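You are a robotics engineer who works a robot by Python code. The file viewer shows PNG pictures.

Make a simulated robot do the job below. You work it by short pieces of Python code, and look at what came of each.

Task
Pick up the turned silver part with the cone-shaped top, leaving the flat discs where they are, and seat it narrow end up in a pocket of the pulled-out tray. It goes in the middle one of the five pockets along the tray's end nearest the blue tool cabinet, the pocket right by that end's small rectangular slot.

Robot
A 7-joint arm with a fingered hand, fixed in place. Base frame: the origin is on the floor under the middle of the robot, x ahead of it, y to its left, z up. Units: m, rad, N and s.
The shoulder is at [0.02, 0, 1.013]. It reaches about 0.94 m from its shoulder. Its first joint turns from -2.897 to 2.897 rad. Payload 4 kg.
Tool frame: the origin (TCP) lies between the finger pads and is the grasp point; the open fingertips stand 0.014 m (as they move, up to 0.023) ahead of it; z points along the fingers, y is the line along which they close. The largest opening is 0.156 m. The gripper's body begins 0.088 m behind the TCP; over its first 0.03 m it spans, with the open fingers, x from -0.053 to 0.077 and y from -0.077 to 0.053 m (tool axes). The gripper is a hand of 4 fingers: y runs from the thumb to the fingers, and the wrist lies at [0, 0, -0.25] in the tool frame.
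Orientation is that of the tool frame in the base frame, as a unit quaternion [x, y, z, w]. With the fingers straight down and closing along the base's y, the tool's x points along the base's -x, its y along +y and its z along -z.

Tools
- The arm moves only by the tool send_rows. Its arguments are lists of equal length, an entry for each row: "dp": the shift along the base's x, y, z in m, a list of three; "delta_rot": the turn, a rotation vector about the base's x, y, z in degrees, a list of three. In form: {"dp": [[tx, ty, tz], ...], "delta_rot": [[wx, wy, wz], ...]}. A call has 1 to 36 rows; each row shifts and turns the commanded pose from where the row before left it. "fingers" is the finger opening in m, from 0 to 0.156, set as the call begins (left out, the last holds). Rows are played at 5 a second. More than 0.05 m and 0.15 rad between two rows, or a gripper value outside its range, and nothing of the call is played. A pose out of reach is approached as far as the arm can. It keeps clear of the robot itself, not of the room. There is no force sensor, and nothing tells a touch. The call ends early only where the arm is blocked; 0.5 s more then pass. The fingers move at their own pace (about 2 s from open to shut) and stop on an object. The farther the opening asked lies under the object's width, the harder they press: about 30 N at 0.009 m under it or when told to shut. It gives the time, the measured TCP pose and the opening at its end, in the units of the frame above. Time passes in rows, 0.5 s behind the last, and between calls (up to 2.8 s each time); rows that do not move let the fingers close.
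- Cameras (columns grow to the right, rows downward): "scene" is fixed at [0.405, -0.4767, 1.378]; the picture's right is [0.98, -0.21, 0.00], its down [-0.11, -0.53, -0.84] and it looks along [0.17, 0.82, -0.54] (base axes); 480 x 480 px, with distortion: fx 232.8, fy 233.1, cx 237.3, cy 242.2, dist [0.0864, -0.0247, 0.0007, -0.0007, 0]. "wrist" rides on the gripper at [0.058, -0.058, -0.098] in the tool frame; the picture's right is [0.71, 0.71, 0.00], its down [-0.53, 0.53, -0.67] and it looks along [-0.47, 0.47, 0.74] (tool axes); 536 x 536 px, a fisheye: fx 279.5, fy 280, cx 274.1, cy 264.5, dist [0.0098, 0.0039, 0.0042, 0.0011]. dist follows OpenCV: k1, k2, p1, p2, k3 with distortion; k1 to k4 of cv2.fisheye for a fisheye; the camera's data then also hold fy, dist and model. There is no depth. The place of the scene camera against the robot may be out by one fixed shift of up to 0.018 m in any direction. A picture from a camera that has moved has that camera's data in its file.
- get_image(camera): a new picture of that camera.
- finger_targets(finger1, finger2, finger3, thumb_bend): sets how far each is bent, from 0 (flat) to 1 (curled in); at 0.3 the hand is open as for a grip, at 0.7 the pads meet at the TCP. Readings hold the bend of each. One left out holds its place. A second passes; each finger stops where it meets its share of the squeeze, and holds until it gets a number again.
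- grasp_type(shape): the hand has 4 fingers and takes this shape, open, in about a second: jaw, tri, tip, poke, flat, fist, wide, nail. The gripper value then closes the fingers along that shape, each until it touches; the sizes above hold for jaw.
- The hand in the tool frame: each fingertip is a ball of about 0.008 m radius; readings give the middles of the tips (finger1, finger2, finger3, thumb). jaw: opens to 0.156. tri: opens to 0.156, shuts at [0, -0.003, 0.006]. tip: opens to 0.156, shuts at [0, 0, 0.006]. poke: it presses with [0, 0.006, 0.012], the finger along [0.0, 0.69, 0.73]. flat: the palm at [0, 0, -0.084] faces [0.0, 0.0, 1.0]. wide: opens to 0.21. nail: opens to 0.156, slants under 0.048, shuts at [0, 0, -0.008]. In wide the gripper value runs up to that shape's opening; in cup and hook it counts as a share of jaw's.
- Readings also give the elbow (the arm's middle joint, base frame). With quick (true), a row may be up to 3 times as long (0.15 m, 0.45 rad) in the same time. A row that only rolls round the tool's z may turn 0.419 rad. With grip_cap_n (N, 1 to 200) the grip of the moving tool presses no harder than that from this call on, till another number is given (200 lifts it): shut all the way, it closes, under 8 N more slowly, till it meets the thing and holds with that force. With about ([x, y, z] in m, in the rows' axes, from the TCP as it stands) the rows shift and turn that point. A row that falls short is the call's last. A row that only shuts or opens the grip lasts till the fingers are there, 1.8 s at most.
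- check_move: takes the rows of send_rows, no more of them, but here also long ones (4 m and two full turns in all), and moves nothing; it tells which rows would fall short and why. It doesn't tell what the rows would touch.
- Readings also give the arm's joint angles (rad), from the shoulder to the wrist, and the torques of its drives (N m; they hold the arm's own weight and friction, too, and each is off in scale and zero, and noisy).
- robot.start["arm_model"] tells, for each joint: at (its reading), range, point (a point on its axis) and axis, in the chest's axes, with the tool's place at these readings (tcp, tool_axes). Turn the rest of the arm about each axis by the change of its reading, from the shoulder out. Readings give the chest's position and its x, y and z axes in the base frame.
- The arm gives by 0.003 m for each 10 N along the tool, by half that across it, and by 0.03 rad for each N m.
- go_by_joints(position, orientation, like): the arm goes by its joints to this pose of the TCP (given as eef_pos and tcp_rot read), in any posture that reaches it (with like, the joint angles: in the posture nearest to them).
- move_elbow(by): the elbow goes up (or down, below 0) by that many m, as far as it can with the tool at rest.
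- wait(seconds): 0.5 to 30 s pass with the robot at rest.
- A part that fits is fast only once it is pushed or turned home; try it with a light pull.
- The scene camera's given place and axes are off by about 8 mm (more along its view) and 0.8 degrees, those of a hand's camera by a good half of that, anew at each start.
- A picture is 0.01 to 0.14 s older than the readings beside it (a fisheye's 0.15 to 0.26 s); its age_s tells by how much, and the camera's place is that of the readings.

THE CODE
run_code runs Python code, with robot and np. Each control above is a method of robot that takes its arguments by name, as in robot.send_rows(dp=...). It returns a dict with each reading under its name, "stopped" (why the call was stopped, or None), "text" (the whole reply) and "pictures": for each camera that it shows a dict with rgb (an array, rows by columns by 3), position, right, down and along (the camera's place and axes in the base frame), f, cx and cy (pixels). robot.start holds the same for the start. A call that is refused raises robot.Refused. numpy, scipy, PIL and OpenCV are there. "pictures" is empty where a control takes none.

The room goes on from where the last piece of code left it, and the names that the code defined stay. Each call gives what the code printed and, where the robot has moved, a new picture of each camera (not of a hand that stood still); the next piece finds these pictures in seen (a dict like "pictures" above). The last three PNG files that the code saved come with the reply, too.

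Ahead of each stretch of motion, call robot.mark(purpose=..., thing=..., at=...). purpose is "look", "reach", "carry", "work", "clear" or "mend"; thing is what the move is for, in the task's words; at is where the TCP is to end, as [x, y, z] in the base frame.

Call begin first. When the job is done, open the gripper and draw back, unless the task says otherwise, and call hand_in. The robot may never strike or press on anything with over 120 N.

Request:
begin()

```text
The code runs in /workdir/runs/start0.
t: 0.0
eef_pos: [0.2139, 0.3497, 0.862]
tcp_rot: [-0.001, 1.0, 0.001, 0.0]
gripper_width: 0.1561
shape: jaw
bend: [0.3, 0.3, 0.3, 0.3]
fingertips: [[0.0861, 0.0003, 0.0058], [-0.0005, 0.0861, 0.0058], [-0.0857, 0.0008, 0.0059], [0.0003, -0.0859, 0.0057]]
joint angles: [-1.007, 0.197, 0.063, 2.094, -0.017, 0.848, -0.492]
joint torques: [0.11, -12.02, 0.12, -6.19, 0.04, 0.06, 0.01]
elbow: [0.0719, 0.0883, 1.3236]
chest position: [-0.0003, -0.0001, 1.0141]
chest axes: [[1.0, 0.0002, 0.0], [-0.0002, 1.0, 0.0], [0.0, 0.0, 1.0]]
at 0 s; pictures: scene, wrist
```

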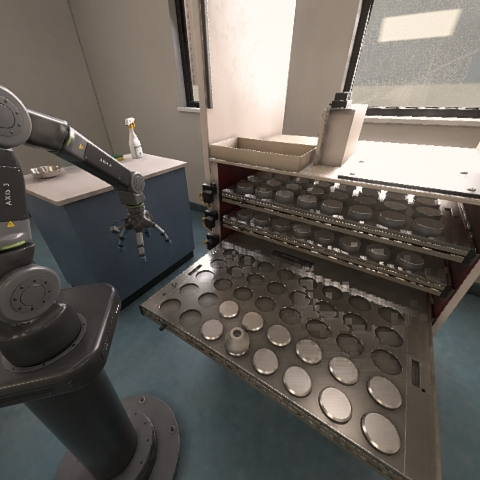

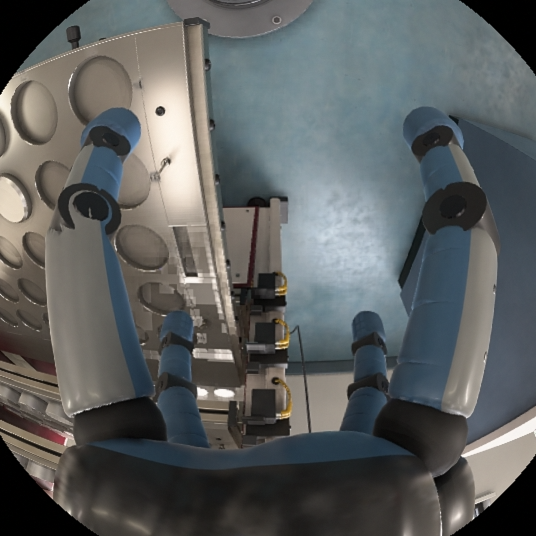

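```python
import numpy as np, cv2
from PIL import Image
print(robot.start.keys())
for k,v in robot.start.items():
    if k not in('pictures',): print(k, v)
for c,p in robot.start['pictures'].items():
    print(c,{k:(v if k!='rgb' else v.shape) for k,v in p.items()})
S0=robot.start['pictures']['scene']; W0=robot.start['pictures']['wrist']
def crop(rgb,x0,y0,x1,y1,s,name):
    im=Image.fromarray(rgb[y0:y1,x0:x1]).resize(((x1-x0)*s,(y1-y0)*s),Image.BICUBIC); im.save(name); return im
crop(S0['rgb'],130,220,450,480,4,'a.png')
crop(S0['rgb'],130,230,290,390,7,'b.png')
crop(W0['rgb'],0,0,300,420,3,'c.png')
```

```text
dict_keys(['stopped', 'text', 't', 'eef_pos', 'tcp_rot', 'gripper_width', 'shape', 'bend', 'fingertips', 'joint angles', 'joint torques', 'elbow', 'chest position', 'chest axes', 'pictures', 'arm_model'])
stopped None
text t: 0.0
eef_pos: [0.2139, 0.3497, 0.862]
tcp_rot: [-0.001, 1.0, 0.001, 0.0]
gripper_width: 0.1561
shape: jaw
bend: [0.3, 0.3, 0.3, 0.3]
fingertips: [[0.0861, 0.0003, 0.0058], [-0.0005, 0.0861, 0.0058], [-0.0857, 0.0008, 0.0059], [0.0003, -0.0859, 0.0057]]
joint angles: [-1.007, 0.197, 0.063, 2.094, -0.017, 0.848, -0.492]
joint torques: [0.11, -12.02, 0.12, -6.19, 0.04, 0.06, 0.01]
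elbow: [0.0719, 0.0883, 1.3236]
chest position: [-0.0003, -0.0001, 1.0141]
chest axes: [[1.0, 0.0002, 0.0], [-0.0002, 1.0, 0.0], [0.0, 0.0, 1.0]]
t 0.0
eef_pos [0.2139, 0.3497, 0.862]
tcp_rot [-0.001, 1.0, 0.001, 0.0]
gripper_width 0.1561
shape jaw
bend [0.3, 0.3, 0.3, 0.3]
fingertips [[0.0861, 0.0003, 0.0058], [-0.0005, 0.0861, 0.0058], [-0.0857, 0.0008, 0.0059], [0.0003, -0.0859, 0.0057]]
joint angles [-1.007, 0.197, 0.063, 2.094, -0.017, 0.848, -0.492]
joint torques [0.11, -12.02, 0.12, -6.19, 0.04, 0.06, 0.01]
elbow [0.0719, 0.0883, 1.3236]
chest position [-0.0003, -0.0001, 1.0141]
chest axes [[1.0, 0.0002, 0.0], [-0.0002, 1.0, 0.0], [0.0, 0.0, 1.0]]
arm_model {'at': [-1.00758, 0.19792, 0.06196, 2.09387, -0.01763, 0.84823, -0.49201], 'range': [[-2.86234, 2.86234], [-1.46608, 2.05949], [-2.56563, 2.56563], [0.03491, 2.56563], [-2.86234, 2.86234], [-2.00713, 0.95993], [-3.00197, 3.00197]], 'point': [[0.02, 0.0, -0.1647], [0.02, 0.0, 0.0], [0.0303, 0.0162, 0.0958], [0.0717, 0.0862, 0.312], [0.1252, 0.1848, 0.2631], [0.2131, 0.3489, 0.0996], [0.2133, 0.349, 0.0296]], 'axis': [[0.0, 0.0, -1.0], [-0.8455, 0.534, 0.0], [0.105, 0.1663, 0.9805], [-0.8763, 0.4816, 0.0122], [0.3548, 0.6623, -0.6599], [-0.8819, 0.4714, -0.0011], [0.0018, 0.0011, -1.0]], 'slides': [False, False, False, False, False, False, False], 'tcp': [0.2136, 0.3492, -0.1508], 'tool_axes': [[-1.0, -0.0011, -0.0018], [-0.0011, 1.0, 0.0011], [0.0018, 0.0011, -1.0]]}
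scene {'position': array([ 0.405 , -0.4767,  1.378 ]), 'right': array([ 0.9785, -0.2061,  0.    ]), 'down': array([-0.1123, -0.5332, -0.8385]), 'along': array([ 0.1728,  0.8205, -0.5449]), 'f': 232.8, 'cx': 237.3, 'cy': 242.2, 'fy': 233.1, 'dist': array([ 0.0864, -0.0247,  0.0007, -0.0007,  0.    ]), 'model': 'radial', 'age_s': 0.038, 'rgb': (480, 480, 3)}
wrist {'position': array([0.1543, 0.2916, 0.9614]), 'right': array([-7.083e-01,  7.059e-01,  5.000e-04]), 'down': array([0.5252, 0.5266, 0.6685]), 'along': array([ 0.4716,  0.4738, -0.7438]), 'f': 279.5, 'cx': 274.1, 'cy': 264.5, 'fy': 280.0, 'dist': array([0.0098, 0.0039, 0.0042, 0.0011]), 'model': 'fisheye', 'age_s': 0.195, 'rgb': (536, 536, 3)}
at 0 s; pictures: a.png, b.png, c.png
```

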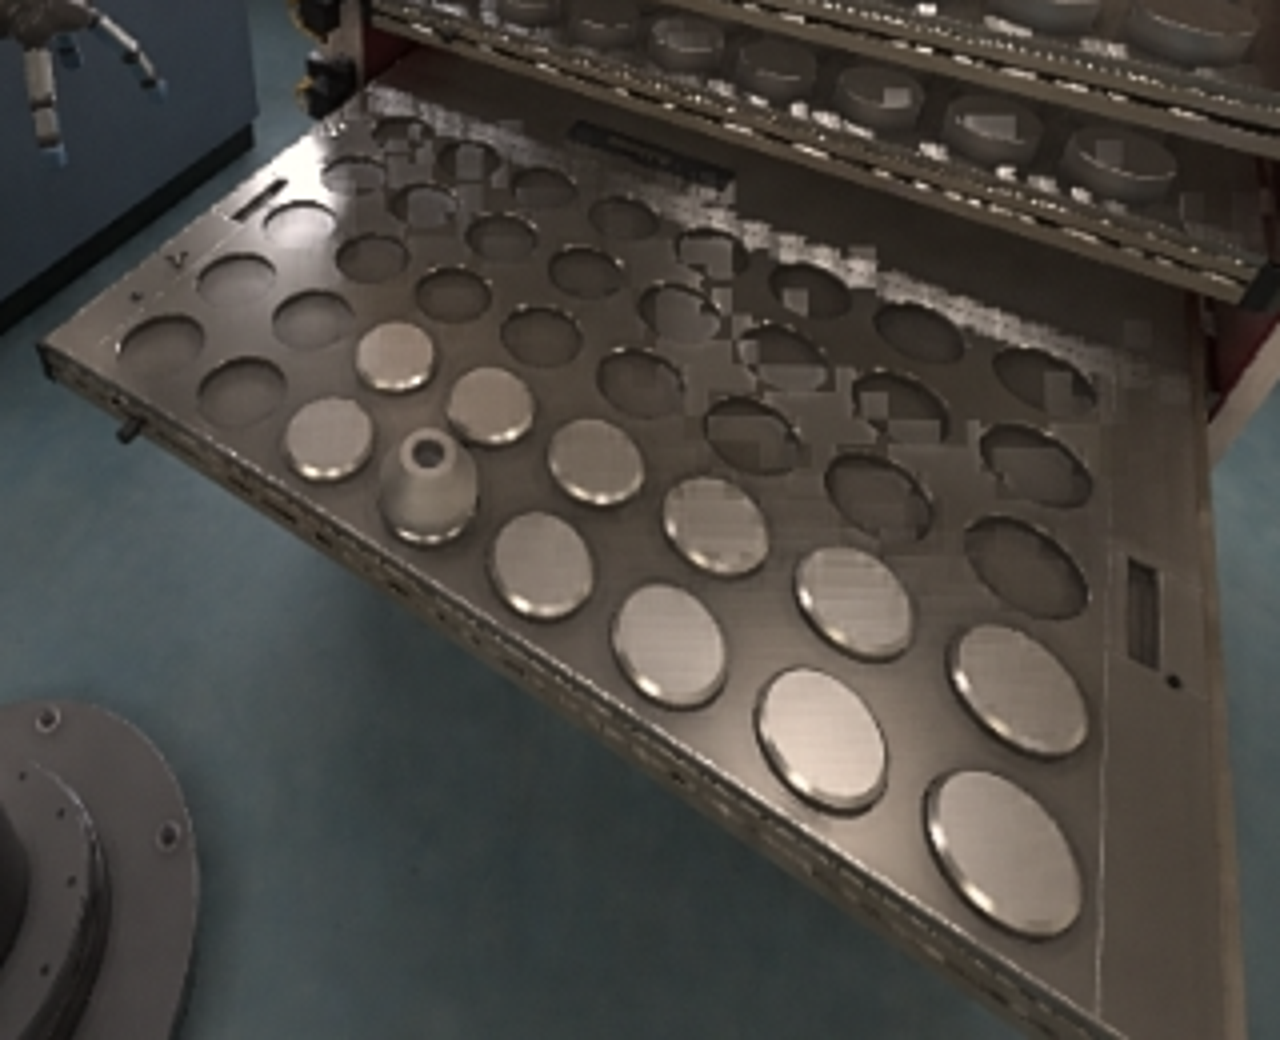

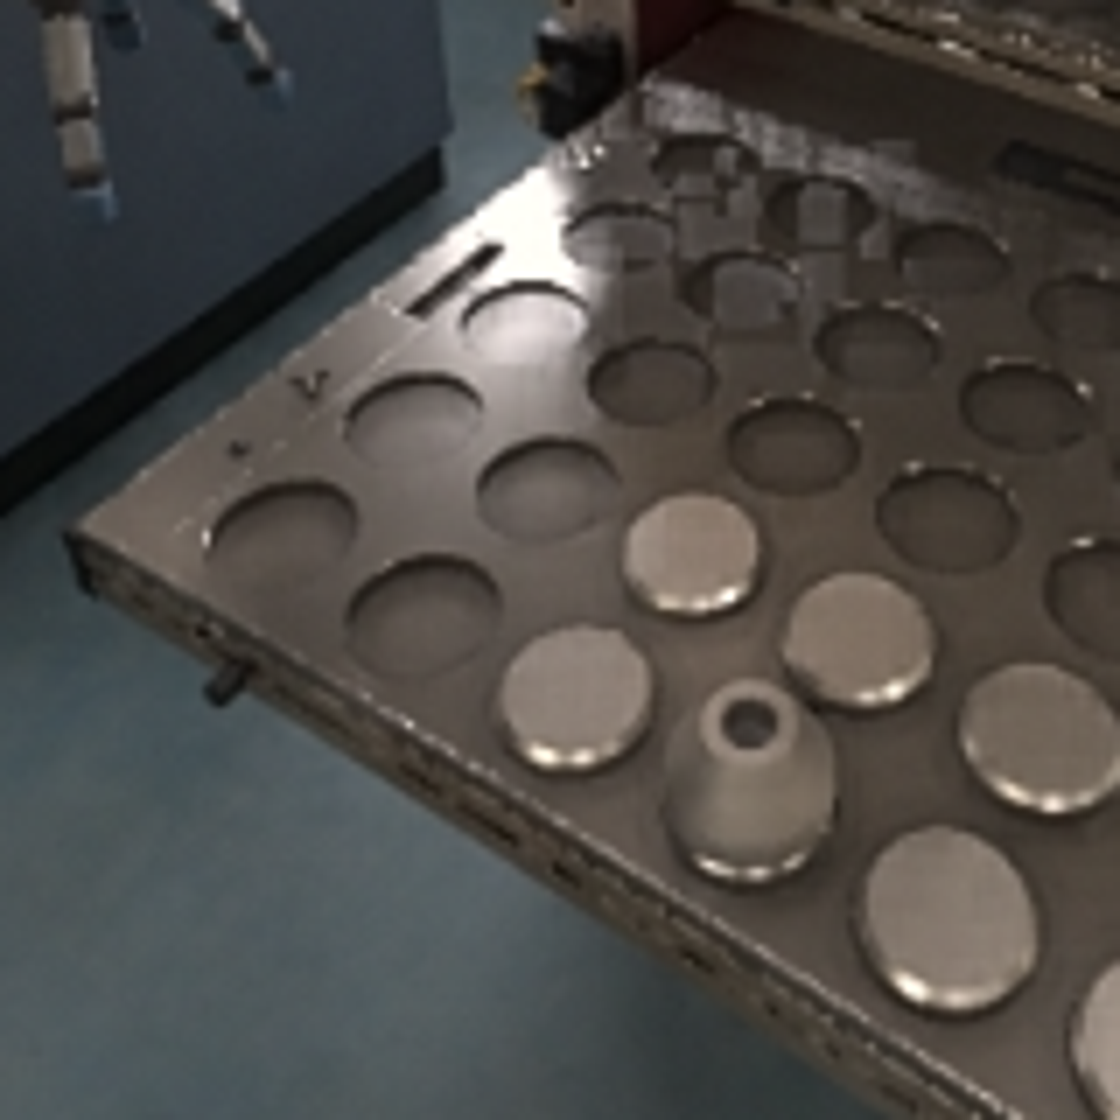

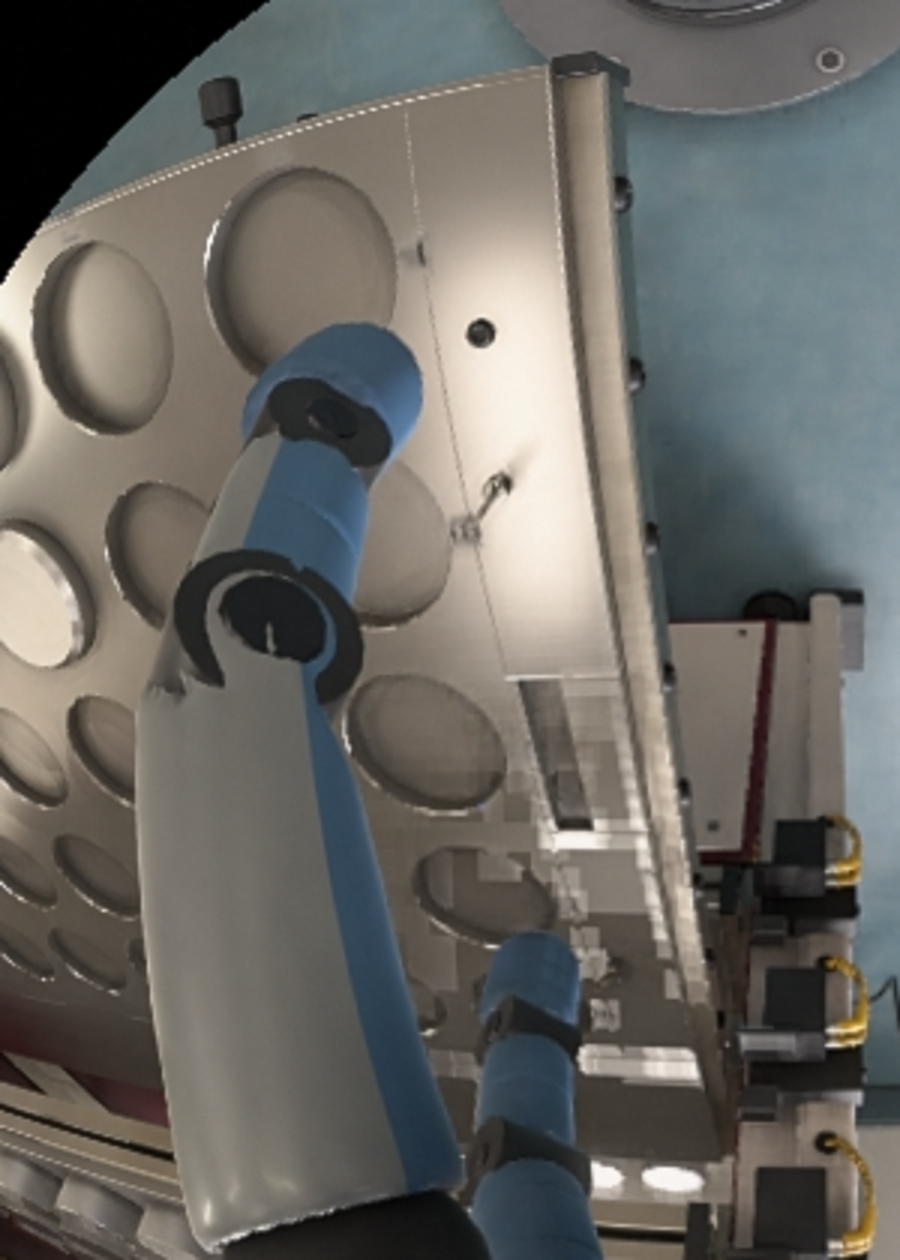

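```python
from scipy.optimize import least_squares
from scipy.spatial.transform import Rotation as Rot
def axes(p): return np.array([p['right'],p['down'],p['along']],float)
def ray(p,uv):
    uv=np.array(uv,float).reshape(-1,1,2)
    K=np.array([[p['f'],0,p['cx']],[0,p['fy'],p['cy']],[0,0,1]])
    if p['model']=='fisheye':
        x=(uv[:,0,0]-p['cx'])/p['f']; y=(uv[:,0,1]-p['cy'])/p['fy']
        rd=np.hypot(x,y); k=p['dist']; th=rd.copy()
        for _ in range(20):
            th=rd/(1+k[0]*th**2+k[1]*th**4+k[2]*th**6+k[3]*th**8)
        d=np.stack([np.sin(th)*x/rd,np.sin(th)*y/rd,np.cos(th)],1)
    else:
        n=cv2.undistortPointsIter(uv,K,np.array(p['dist']),None,None,(3,100,1e-9))[:,0]
        d=np.c_[n,np.ones(len(n))]; d/=np.linalg.norm(d,axis=1)[:,None]
    d=d@axes(p); return d/np.linalg.norm(d,axis=1)[:,None]
def proj(p,X):
    X=np.array(X,float).reshape(-1,3); c=(X-p['position'])@axes(p).T
    k=p['dist']
    if p['model']=='fisheye':
        r=np.hypot(c[:,0],c[:,1]); th=np.arctan2(r,c[:,2]); rd=th*(1+k[0]*th**2+k[1]*th**4+k[2]*th**6+k[3]*th**8)
        return np.c_[p['cx']+p['f']*rd*c[:,0]/r,p['cy']+p['fy']*rd*c[:,1]/r]
    x=c[:,0]/c[:,2]; y=c[:,1]/c[:,2]; r2=x*x+y*y; g=1+k[0]*r2+k[1]*r2*r2+k[4]*r2**3
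    return np.c_[p['cx']+p['f']*(x*g+2*k[2]*x*y+k[3]*(r2+2*x*x)),p['cy']+p['fy']*(y*g+k[2]*(r2+2*y*y)+2*k[3]*x*y)]
def tri(obs):
    A=np.zeros((3,3));b=np.zeros(3);L=[]
    for p,uv in obs:
        d=ray(p,uv)[0]; M=np.eye(3)-np.outer(d,d); A+=M;b+=M@p['position'];L.append((M,p['position']))
    X=np.linalg.solve(A,b); return X,[np.linalg.norm(M@(X-o)) for M,o in L]
def onz(p,uv,z):
    d=ray(p,uv); return p['position']+d*((z-p['position'][2])/d[:,2])[:,None]
sb=lambda x,y:(130+(x+.5)/7-.5,230+(y+.5)/7-.5)
sa=lambda x,y:(130+(x+.5)/4-.5,220+(y+.5)/4-.5)
wc=lambda x,y:((x+.5)/3-.5,(y+.5)/3-.5)
pairs={'p00':(sb(282,536),wc(300,275)),'p10':(sb(424,614),wc(102,337)),'p02':(sb(524,320),wc(424,742)),'p03':(sb(620,237),wc(485,895)),'hole':(sb(237,449),wc(481,332)),'knob':(sb(222,688),wc(220,98)),'corner':(sb(80,533),wc(552,65))}
for k,(a,b) in pairs.items():
    print(k,*tri([(S0,a),(W0,b)]))
print(proj(S0,[[.2139-.086,.3497,.856],[.2139+.086,.3497,.856],[.2139,.3497-.086,.856],[.2139,.3497+.086,.856]]))
crop(S0['rgb'],100,190,190,280,10,'a.png')
crop(S0['rgb'],210,310,270,370,16,'b.png')
```

```text
p00 [0.28371589 0.17641997 0.69276522] [np.float64(0.0005996798974456752), np.float64(0.0005996798974457775)]
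p10 [0.35483323 0.10739056 0.69239996] [np.float64(0.0008151678119102011), np.float64(0.000815167811910162)]
p02 [0.42425959 0.31721754 0.69652806] [np.float64(0.0009716200900742234), np.float64(0.000971620090074157)]
p03 [0.49478671 0.38845559 0.69575509] [np.float64(0.0009667995361362636), np.float64(0.0009667995361362314)]
hole [0.25836178 0.24382979 0.69701955] [np.float64(0.0016860293489588543), np.float64(0.0016860293489587136)]
knob [0.2557133  0.10120619 0.67376699] [np.float64(0.0011822084730034768), np.float64(0.0011822084730034447)]
corner [0.17940448 0.20609795 0.68944847] [np.float64(0.0018863975836172575), np.float64(0.0018863975836172018)]
[[122.6949015  249.56046639]
 [169.44224172 244.41783744]
 [143.9429911  259.94207139]
 [148.90592766 235.77394691]]
at 0 s; pictures: a.png, b.png
```

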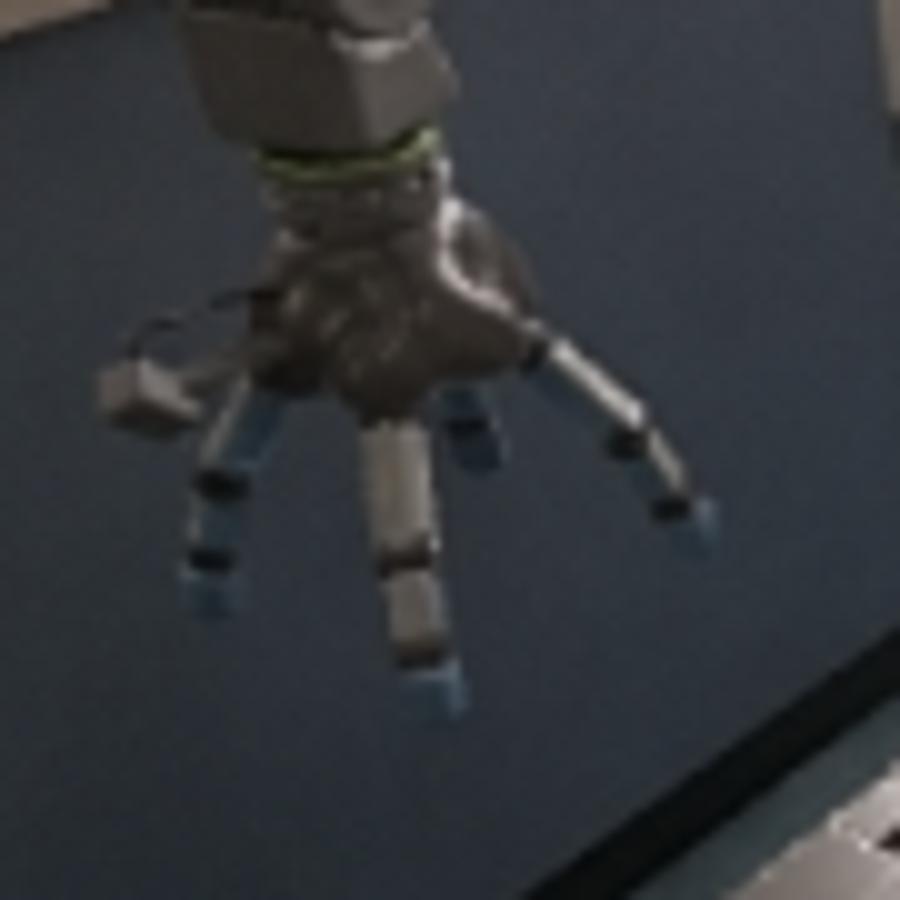

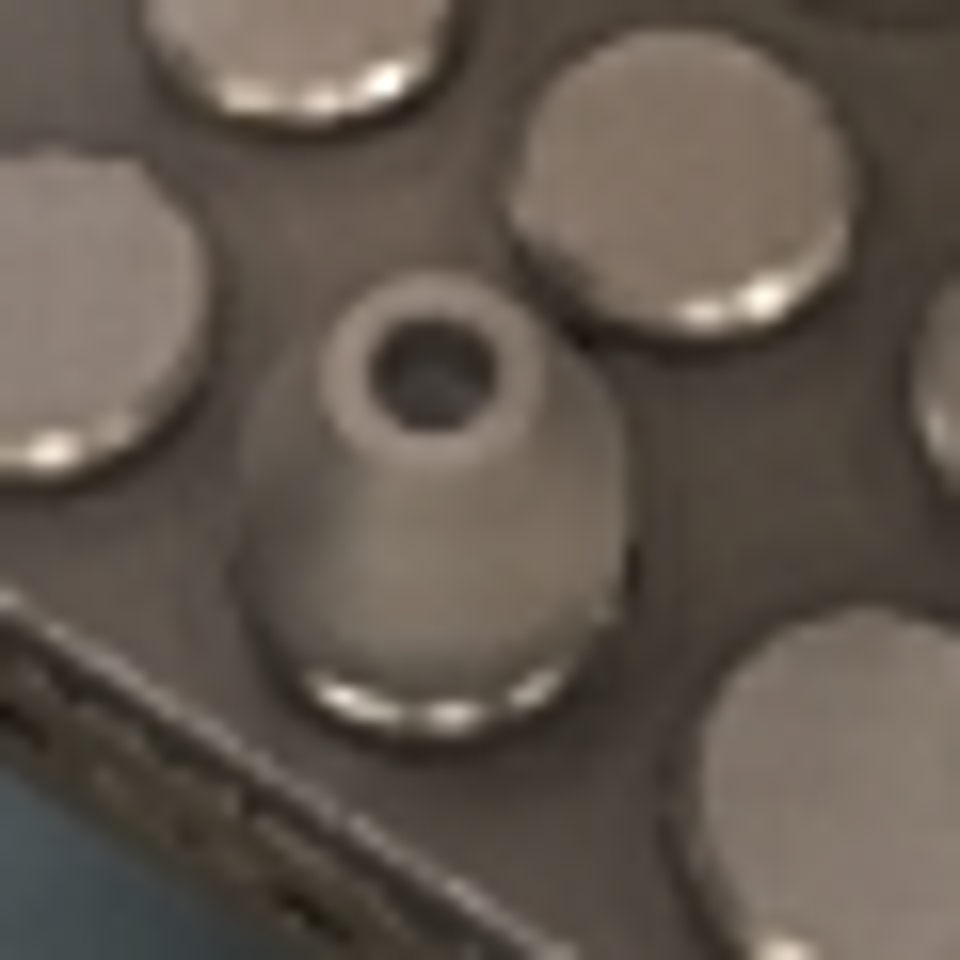

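```python
def rect(p,z,c,half,res,name=None,ang=0):
    n=int(2*half/res); g=(np.arange(n)-n/2+.5)*res
    U,V=np.meshgrid(g,-g); ca,sn=np.cos(ang),np.sin(ang)
    X=np.stack([c[0]+ca*U-sn*V,c[1]+sn*U+ca*V,np.full_like(U,z)],-1).reshape(-1,3)
    uv=proj(p,X).astype(np.float32).reshape(n,n,2)
    im=cv2.remap(p['rgb'],uv[...,0],uv[...,1],cv2.INTER_CUBIC)
    if name: Image.fromarray(im).save(name)
    return im
rect(S0,0.694,(0.66,0.07),0.5,0.001,'a.png',-np.pi/4)
rect(W0,0.694,(0.45,0.2),0.3,0.0006,'c.png',-np.pi/4)
sc=lambda x,y:(210+(x+.5)/16-.5,310+(y+.5)/16-.5)
print(onz(S0,[sc(435,745),sc(235,570),sc(635,570)],0.694))
for z in (0.73,0.74,0.75,0.76,0.77):
    print(z,onz(S0,[sc(433,372),sc(320,372),sc(546,372)],z).round(4).tolist())
print(onz(S0,[sb(282,536),sb(424,614),sb(575,700),sb(947,920),sa(668,648),sa(822,742),sa(1003,855)],0.694))
```

```text
[[ 0.48934172 -0.06817796  0.694     ]
 [ 0.45769457 -0.02513998  0.694     ]
 [ 0.53546732 -0.04158659  0.694     ]]
0.73 [[0.4999, -0.0156, 0.73], [0.478, -0.011, 0.73], [0.5218, -0.0203, 0.73]]
0.74 [[0.4984, -0.0228, 0.74], [0.4769, -0.0182, 0.74], [0.52, -0.0273, 0.74]]
0.75 [[0.497, -0.0299, 0.75], [0.4757, -0.0254, 0.75], [0.5182, -0.0343, 0.75]]
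0.76 [[0.4955, -0.037, 0.76], [0.4746, -0.0326, 0.76], [0.5164, -0.0414, 0.76]]
0.77 [[0.494, -0.0441, 0.77], [0.4735, -0.0397, 0.77], [0.5146, -0.0484, 0.77]]
[[ 0.28343687  0.17485312  0.694     ]
 [ 0.35561312  0.10660866  0.694     ]
 [ 0.42515233  0.03972781  0.694     ]
 [ 0.56860069 -0.09983172  0.694     ]
 [ 0.63704058 -0.17138569  0.694     ]
 [ 0.70924353 -0.24127869  0.694     ]
 [ 0.77990859 -0.3114125   0.694     ]]
at 0 s; pictures: a.png, c.png
```

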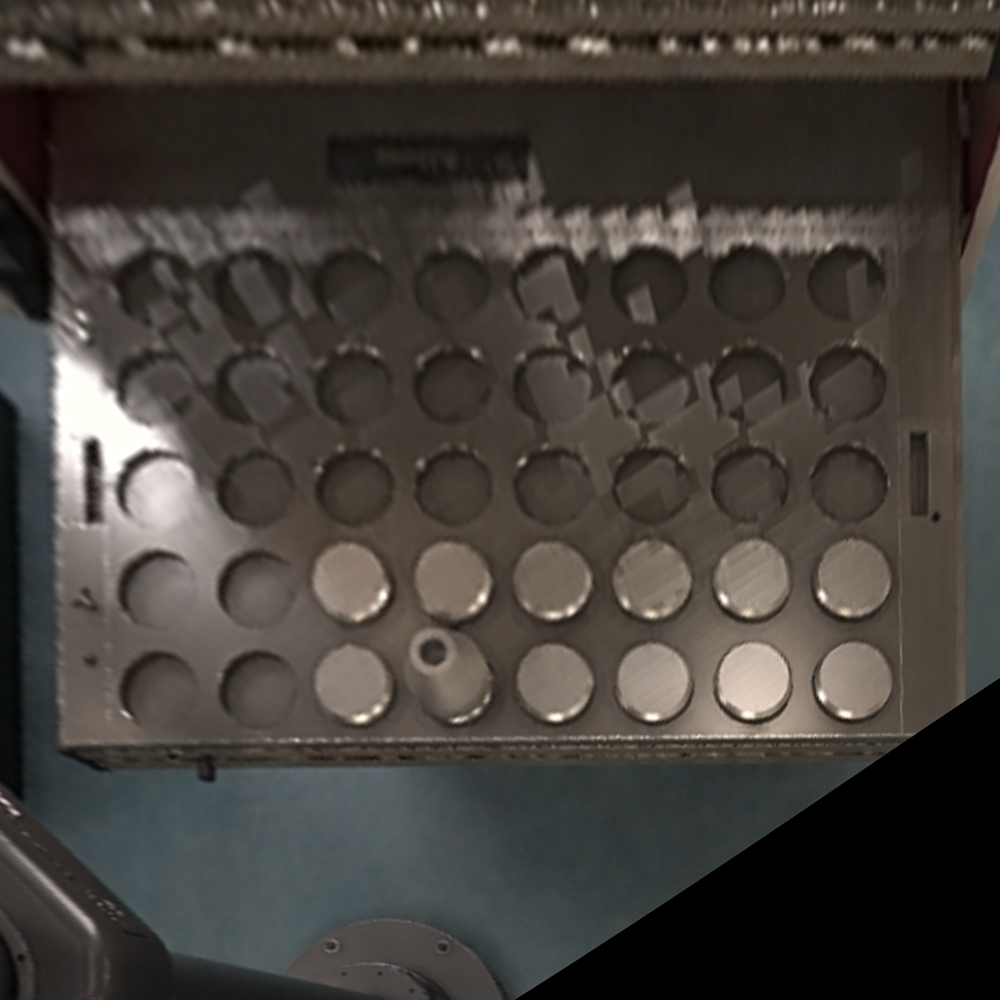

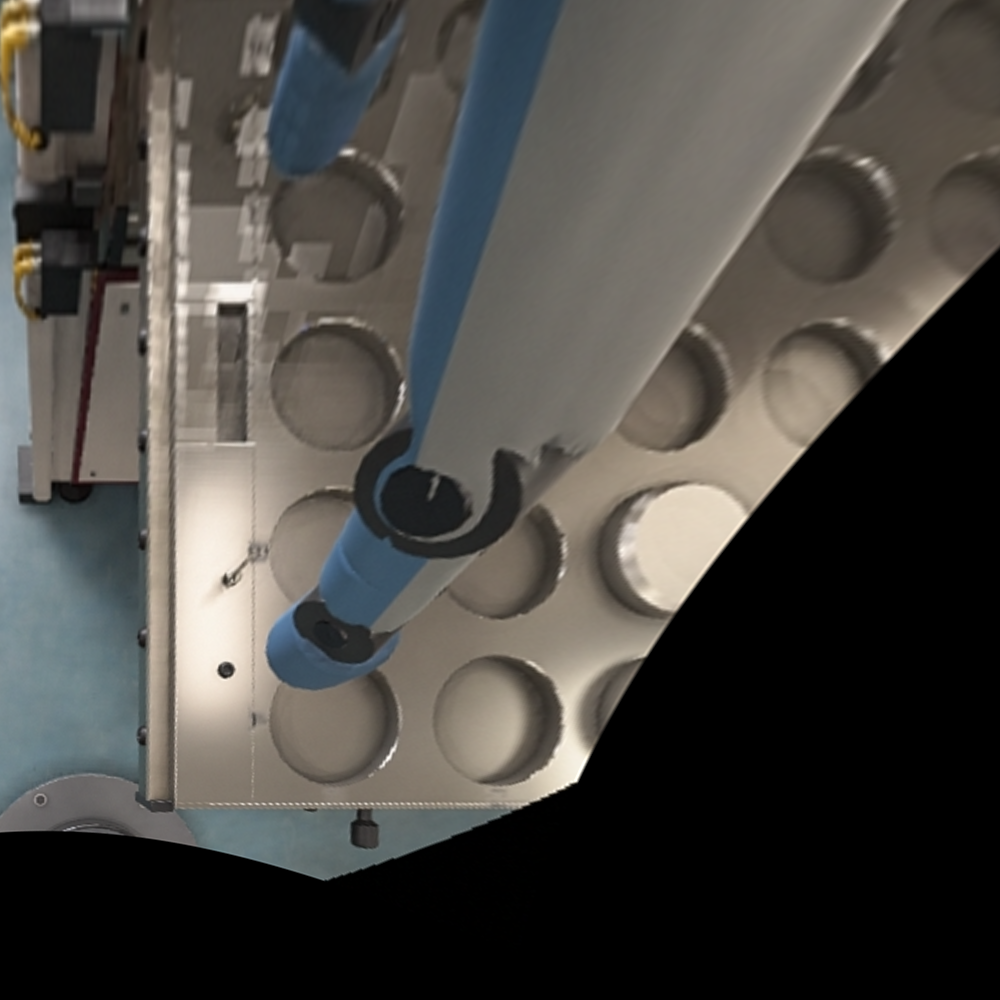

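```python
cmd=np.array(robot.start['eef_pos'],float)
def smooth(n):
    t=np.linspace(0,1,n+1); s=t*t*(3-2*t); return np.diff(s)
def show(r):
    for k in ('stopped','t','eef_pos','tcp_rot','gripper_width','bend','fingertips','joint angles','joint torques'): print(k,r.get(k))
goal=np.array([0.496,-0.033,0.81])
dp=[(w*(goal-cmd)).tolist() for w in smooth(16)]
print(np.linalg.norm(dp,axis=1).max())
print(robot.check_move(dp=dp,delta_rot=[[0,0,0]]*len(dp))['text'])
robot.mark(purpose='reach',thing='turned silver part with the cone-shaped top',at=[0.496,-0.033,0.722])
r1=robot.send_rows(dp=dp,delta_rot=[[0,0,0]]*len(dp),fingers=0.112)
cmd=goal.copy(); show(r1)
```

```text
0.04460442916710322
every row is in reach
fingertips at the last pose, as now bent (base frame): [[0.41, -0.034, 0.804], [0.496, 0.052, 0.805], [0.582, -0.034, 0.805], [0.496, -0.12, 0.804]]
stopped None
t 3.8
eef_pos [0.4957, -0.0333, 0.8115]
tcp_rot [-0.001, 1.0, 0.001, 0.0]
gripper_width 0.1108
bend [0.41, 0.41, 0.41, 0.42]
fingertips [[0.0639, -0.0008, 0.0056], [0.0, 0.0641, 0.0062], [-0.0639, 0.0004, 0.0057], [-0.0004, -0.0644, 0.0062]]
joint angles [-0.154, 0.503, -0.272, 1.838, 0.18, 0.824, -1.78]
joint torques [0.3, -15.77, -1.2, -6.4, -0.04, -0.08, 0.02]
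at 4 s; pictures: scene, wrist
```

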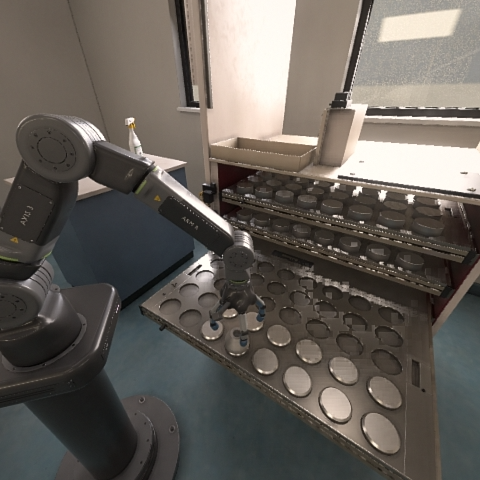

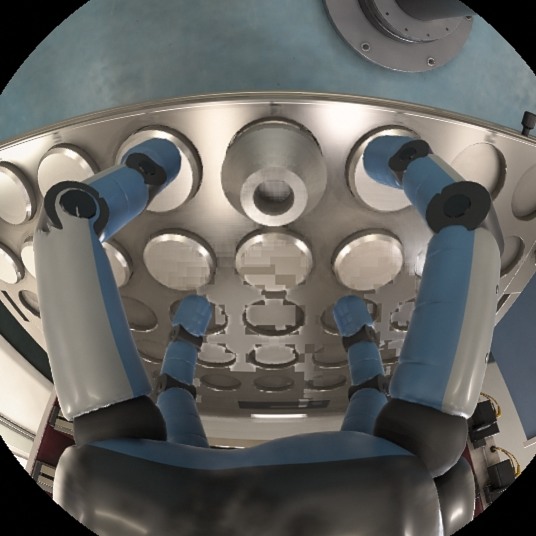

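```python
W1=seen['wrist']; S1=seen['scene']
print({k:v for k,v in W1.items() if k!='rgb'})
crop(W1['rgb'],200,90,350,240,7,'a.png')
rect(W1,0.694,(0.55,0.03),0.3,0.0006,'b.png',-np.pi/4)
crop(S1['rgb'],190,270,290,370,10,'c.png')
```

```text
{'position': array([ 0.4364, -0.0935,  0.9084]), 'right': array([-0.7074,  0.7068,  0.0013]), 'down': array([0.5251, 0.5243, 0.6703]), 'along': array([ 0.4731,  0.4748, -0.7421]), 'f': 279.5, 'cx': 274.1, 'cy': 264.5, 'fy': 280.0, 'dist': array([0.0098, 0.0039, 0.0042, 0.0011]), 'model': 'fisheye', 'age_s': 0.189}
at 4 s; pictures: a.png, b.png, c.png
```

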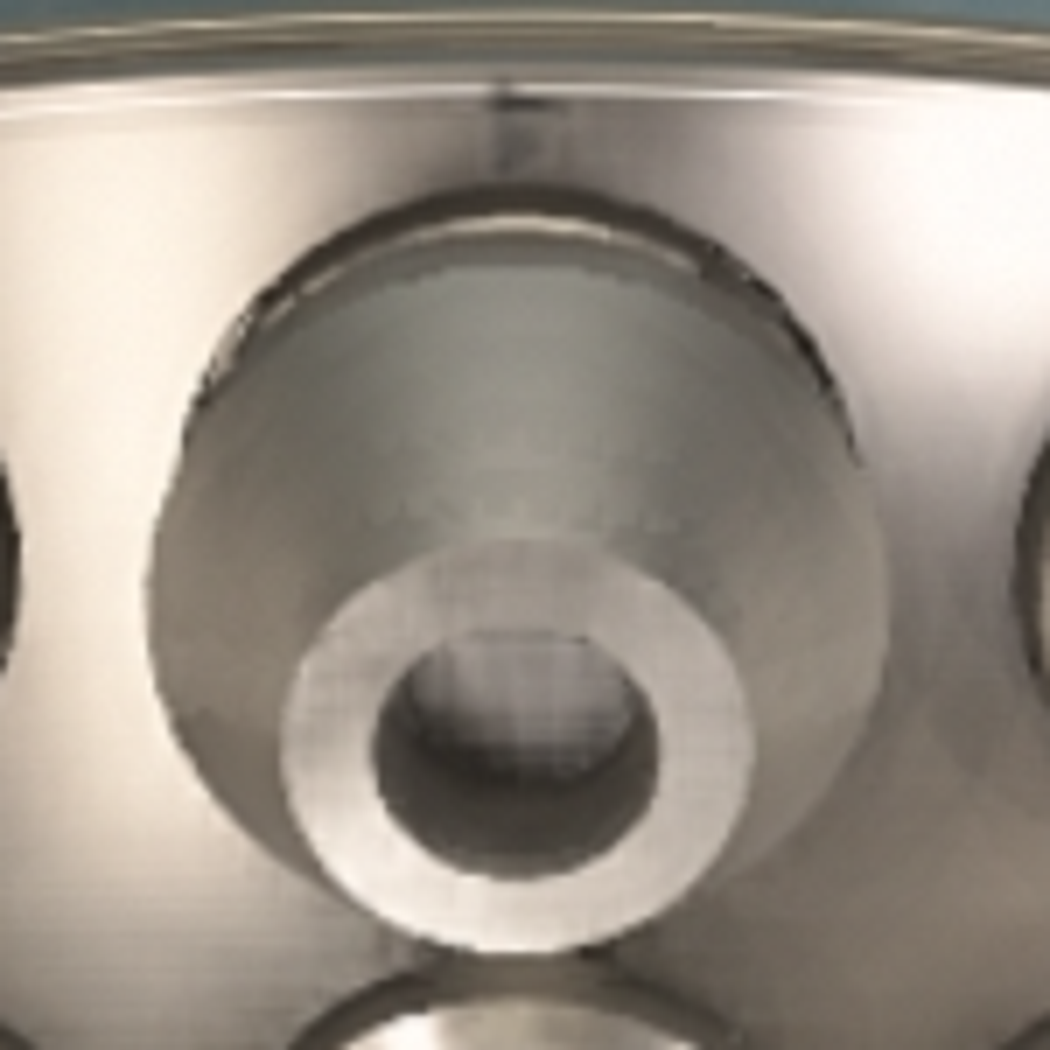

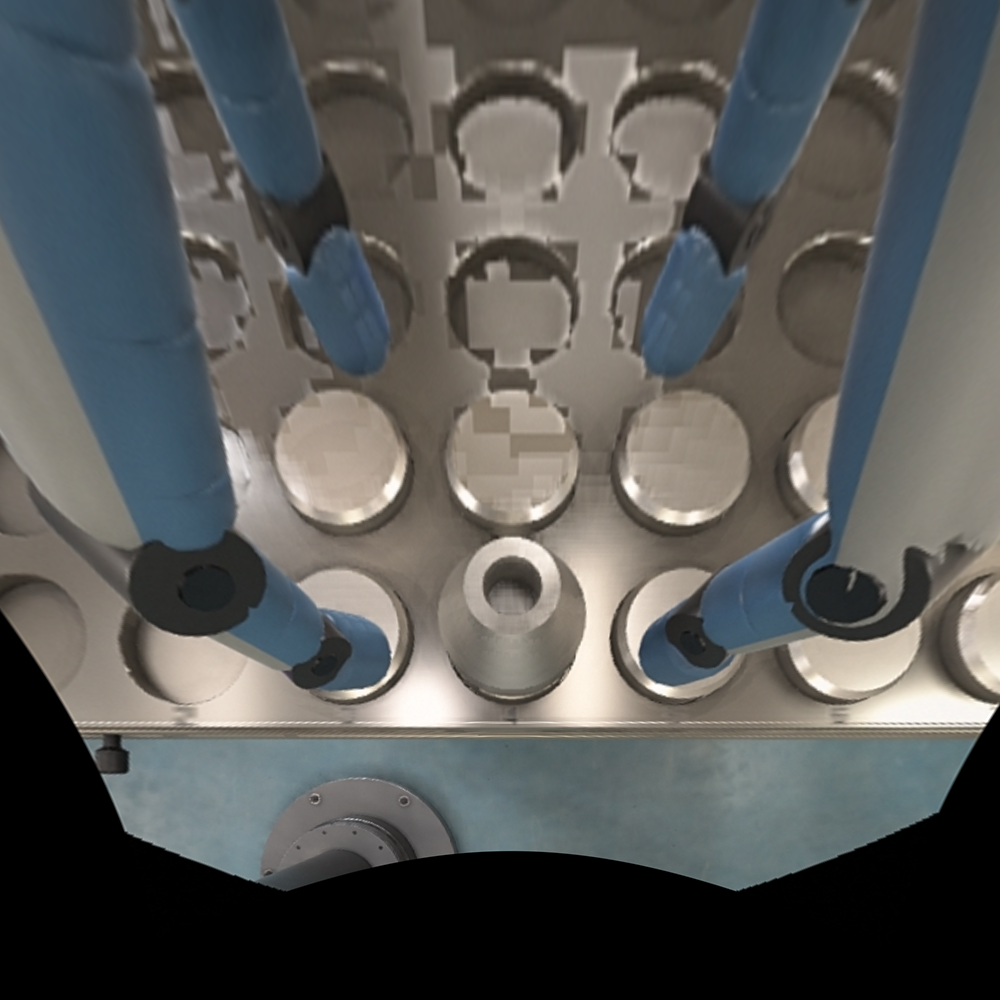

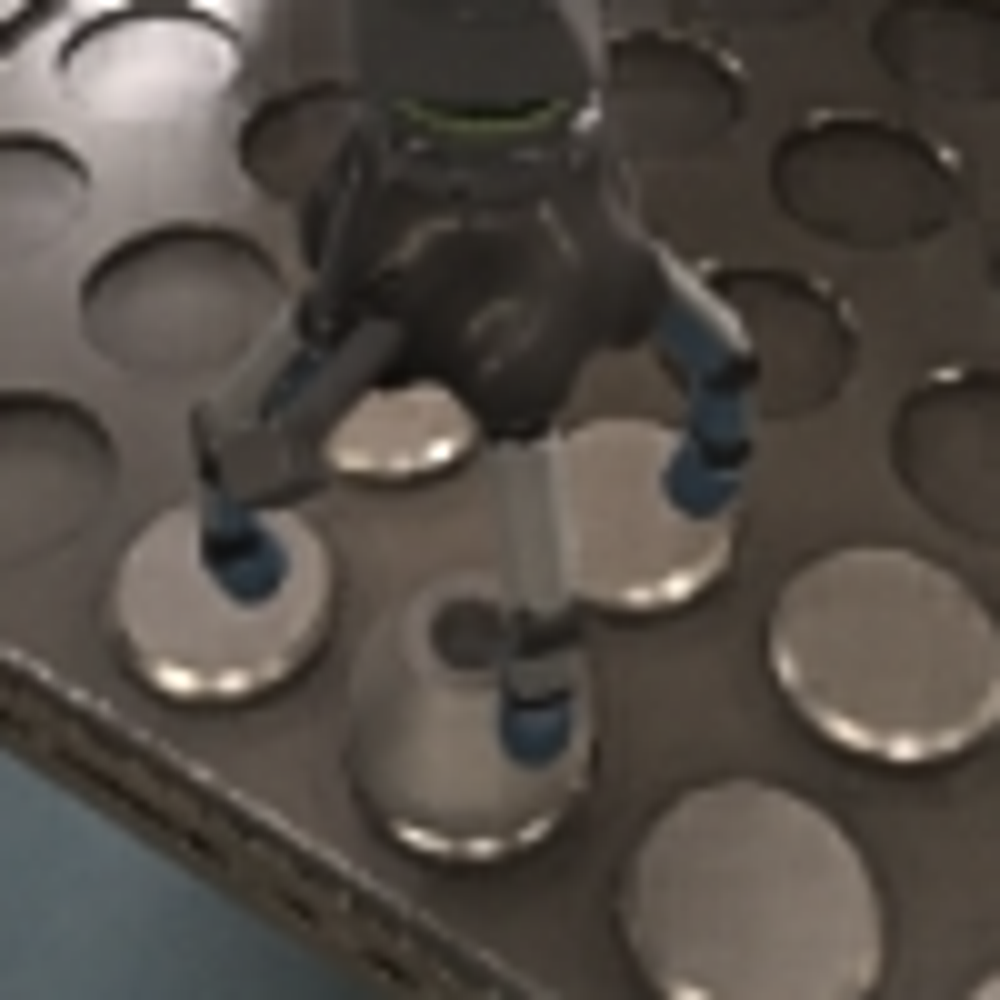

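```python
g=robot.get_image(camera='wrist'); print(g.keys(), g['text'])
W1b=g['pictures']['wrist']; print({k:v for k,v in W1b.items() if k!='rgb'})
print(np.abs(W1b['rgb'].astype(int)-W1['rgb']).mean())
im=W1b['rgb'][100:240,205:345].astype(float)
im=np.clip((im-40)*1.5,0,255).astype(np.uint8)
Image.fromarray(im).resize((1120,1120),Image.LANCZOS).save('a.png')
w1=lambda x,y:(200+(x+.5)/7-.5,90+(y+.5)/7-.5)
def circfit(P):
    P=P[:,:2]; A=np.c_[2*P,np.ones(len(P))]; s=np.linalg.lstsq(A,(P**2).sum(1),rcond=None)[0]
    r=np.sqrt(s[2]+s[0]**2+s[1]**2); return s[:2],r,np.std(np.linalg.norm(P-s[:2],axis=1)-r)
top=[w1(*q) for q in [(520,537),(283,745),(753,745),(520,953),(340,610),(690,605),(350,900),(690,895)]]
sh=[w1(*q) for q in [(147,590),(890,610),(175,730),(865,740),(240,820),(790,835),(160,510),(875,510)]]
rim=[w1(*q) for q in [(520,183),(380,212),(660,212),(270,288),(770,288),(205,385),(835,385)]]
for nm,pts,zs in (('top',top,(.74,.75,.755,.76)),('sh',sh,(.70,.71,.72,.73)),('rim',rim,(.69,.694,.70))):
    for z in zs: print(nm,z,*circfit(onz(W1,pts,z)))
print(tri([(W1,w1(518,750)),(S0,sc(433,372))]))
```

```text
dict_keys(['stopped', 'text', 'taken', 'pictures']) taken
{'position': array([ 0.4364, -0.0935,  0.9084]), 'right': array([-0.7074,  0.7068,  0.0013]), 'down': array([0.5251, 0.5243, 0.6703]), 'along': array([ 0.4731,  0.4748, -0.7421]), 'f': 279.5, 'cx': 274.1, 'cy': 264.5, 'fy': 280.0, 'dist': array([0.0098, 0.0039, 0.0042, 0.0011]), 'model': 'fisheye', 'age_s': 0.189}
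6.80302197037202
top 0.74 [ 0.50117634 -0.02892503] 0.023122732312653403 0.0002700182810827143
top 0.75 [ 0.49732976 -0.03275965] 0.02174964844611332 0.00025398394135095595
top 0.755 [ 0.49540647 -0.03467696] 0.02106310651283203 0.00024596677148511063
top 0.76 [ 0.49348319 -0.03659427] 0.020376564579570034 0.00023794960161920207
sh 0.7 [ 0.50408098 -0.02565289] 0.043249584063345545 0.0003036271001762965
sh 0.71 [ 0.50083333 -0.02890851] 0.041174268129403946 0.000289057661588181
sh 0.72 [ 0.49758568 -0.03216413] 0.039098952195466184 0.00027448822300005097
sh 0.73 [ 0.49433804 -0.03541975] 0.0370236362615201 0.00025991878441194305
rim 0.69 [ 0.49642567 -0.03331903] 0.03951974776036548 6.779005222735523e-05
rim 0.694 [ 0.4953263  -0.03442124] 0.038795942856327155 6.654847617922821e-05
rim 0.7 [ 0.49367724 -0.03607457] 0.03771023550027335 6.468611210705905e-05
(array([ 0.49526026, -0.03500261,  0.75597461]), [np.float64(0.0010383192086236672), np.float64(0.001038319208623625)])
at 4 s; pictures: a.png
```

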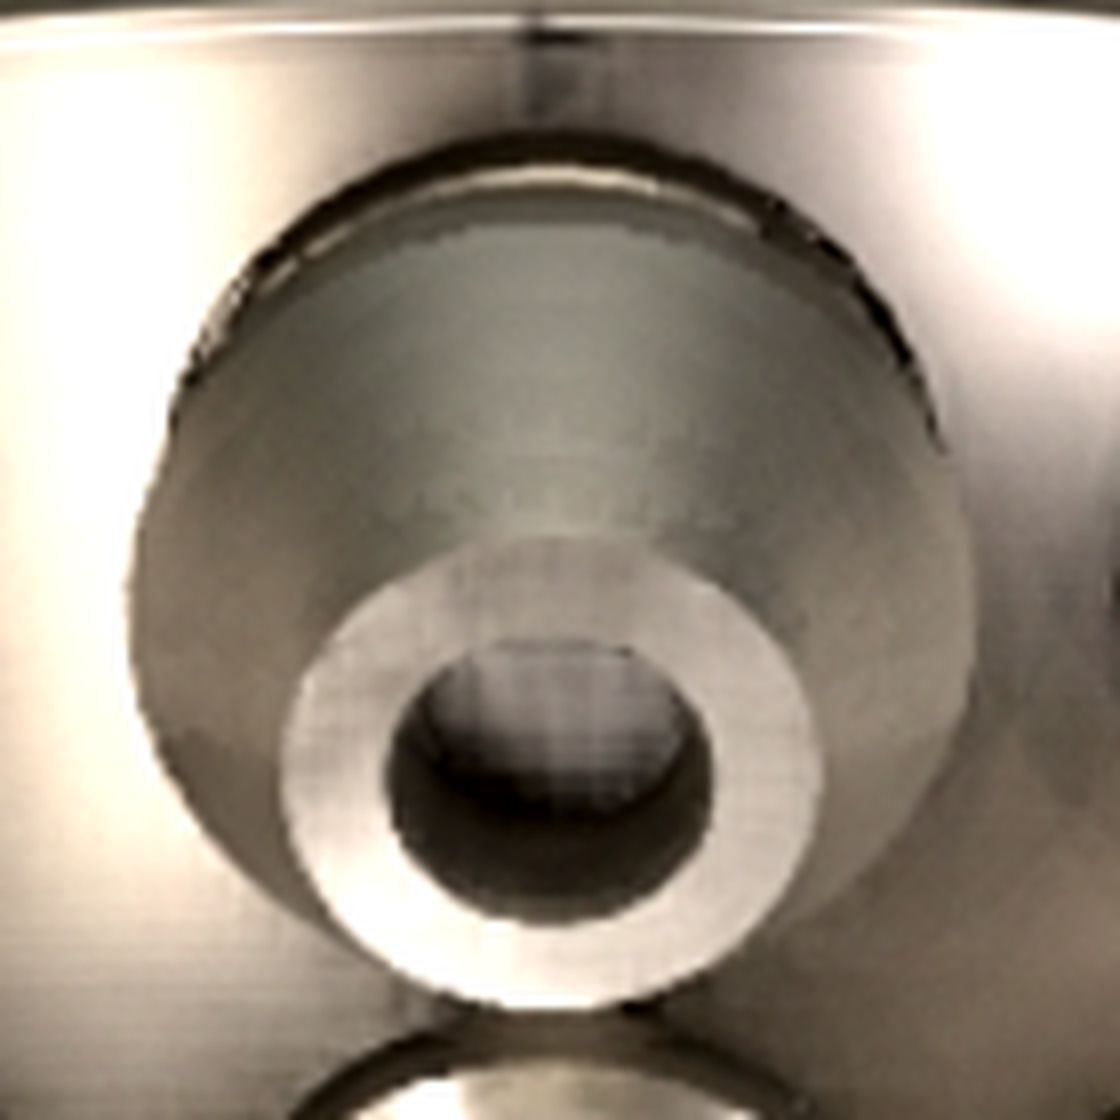

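```python
def gridpt(G,i,j):
    x,y,a,pu,pv=G[:5]; u=np.array([np.cos(a),np.sin(a)]); v=np.array([-np.sin(a),np.cos(a)])
    return np.array([x,y])+i*pu*u+j*pv*v
G=np.array([0.2840,0.1760,-np.pi/4,0.0995,0.1]); 
def tiles(p,z,G,ids,name,R=0.039,half=0.055,n=330,cols=3,draw=True):
    T=[]
    for (i,j) in ids:
        c=gridpt(G,i,j); res=2*half/n
        im=rect(p,z,c,half+1e-9,res,None,G[2]).copy()
        if draw:
            for a in np.arange(0,360,10):
                q=(int(round(n/2-.5+R/res*np.cos(np.radians(a)))),int(round(n/2-.5+R/res*np.sin(np.radians(a)))))
                cv2.circle(im,q,1,(255,0,0),-1)
        cv2.putText(im,f'{i},{j}',(5,15),0,.5,(0,255,0),1); T.append(im)
    while len(T)%cols: T.append(np.zeros_like(T[0]))
    out=np.vstack([np.hstack(T[k:k+cols]) for k in range(0,len(T),cols)]); Image.fromarray(out).save(name)
tiles(W0,.694,G,[(0,0),(1,0),(0,1),(1,1),(0,2),(0,3),(2,2),(3,2),(2,1)],'a.png')
tiles(W1b,.694,G,[(0,0),(1,0),(2,0),(3,0),(4,0),(5,0),(2,1),(3,1),(4,1),(3,2),(5,2),(3,3)],'b.png')
```

```text
at 4 s; pictures: a.png, b.png
```

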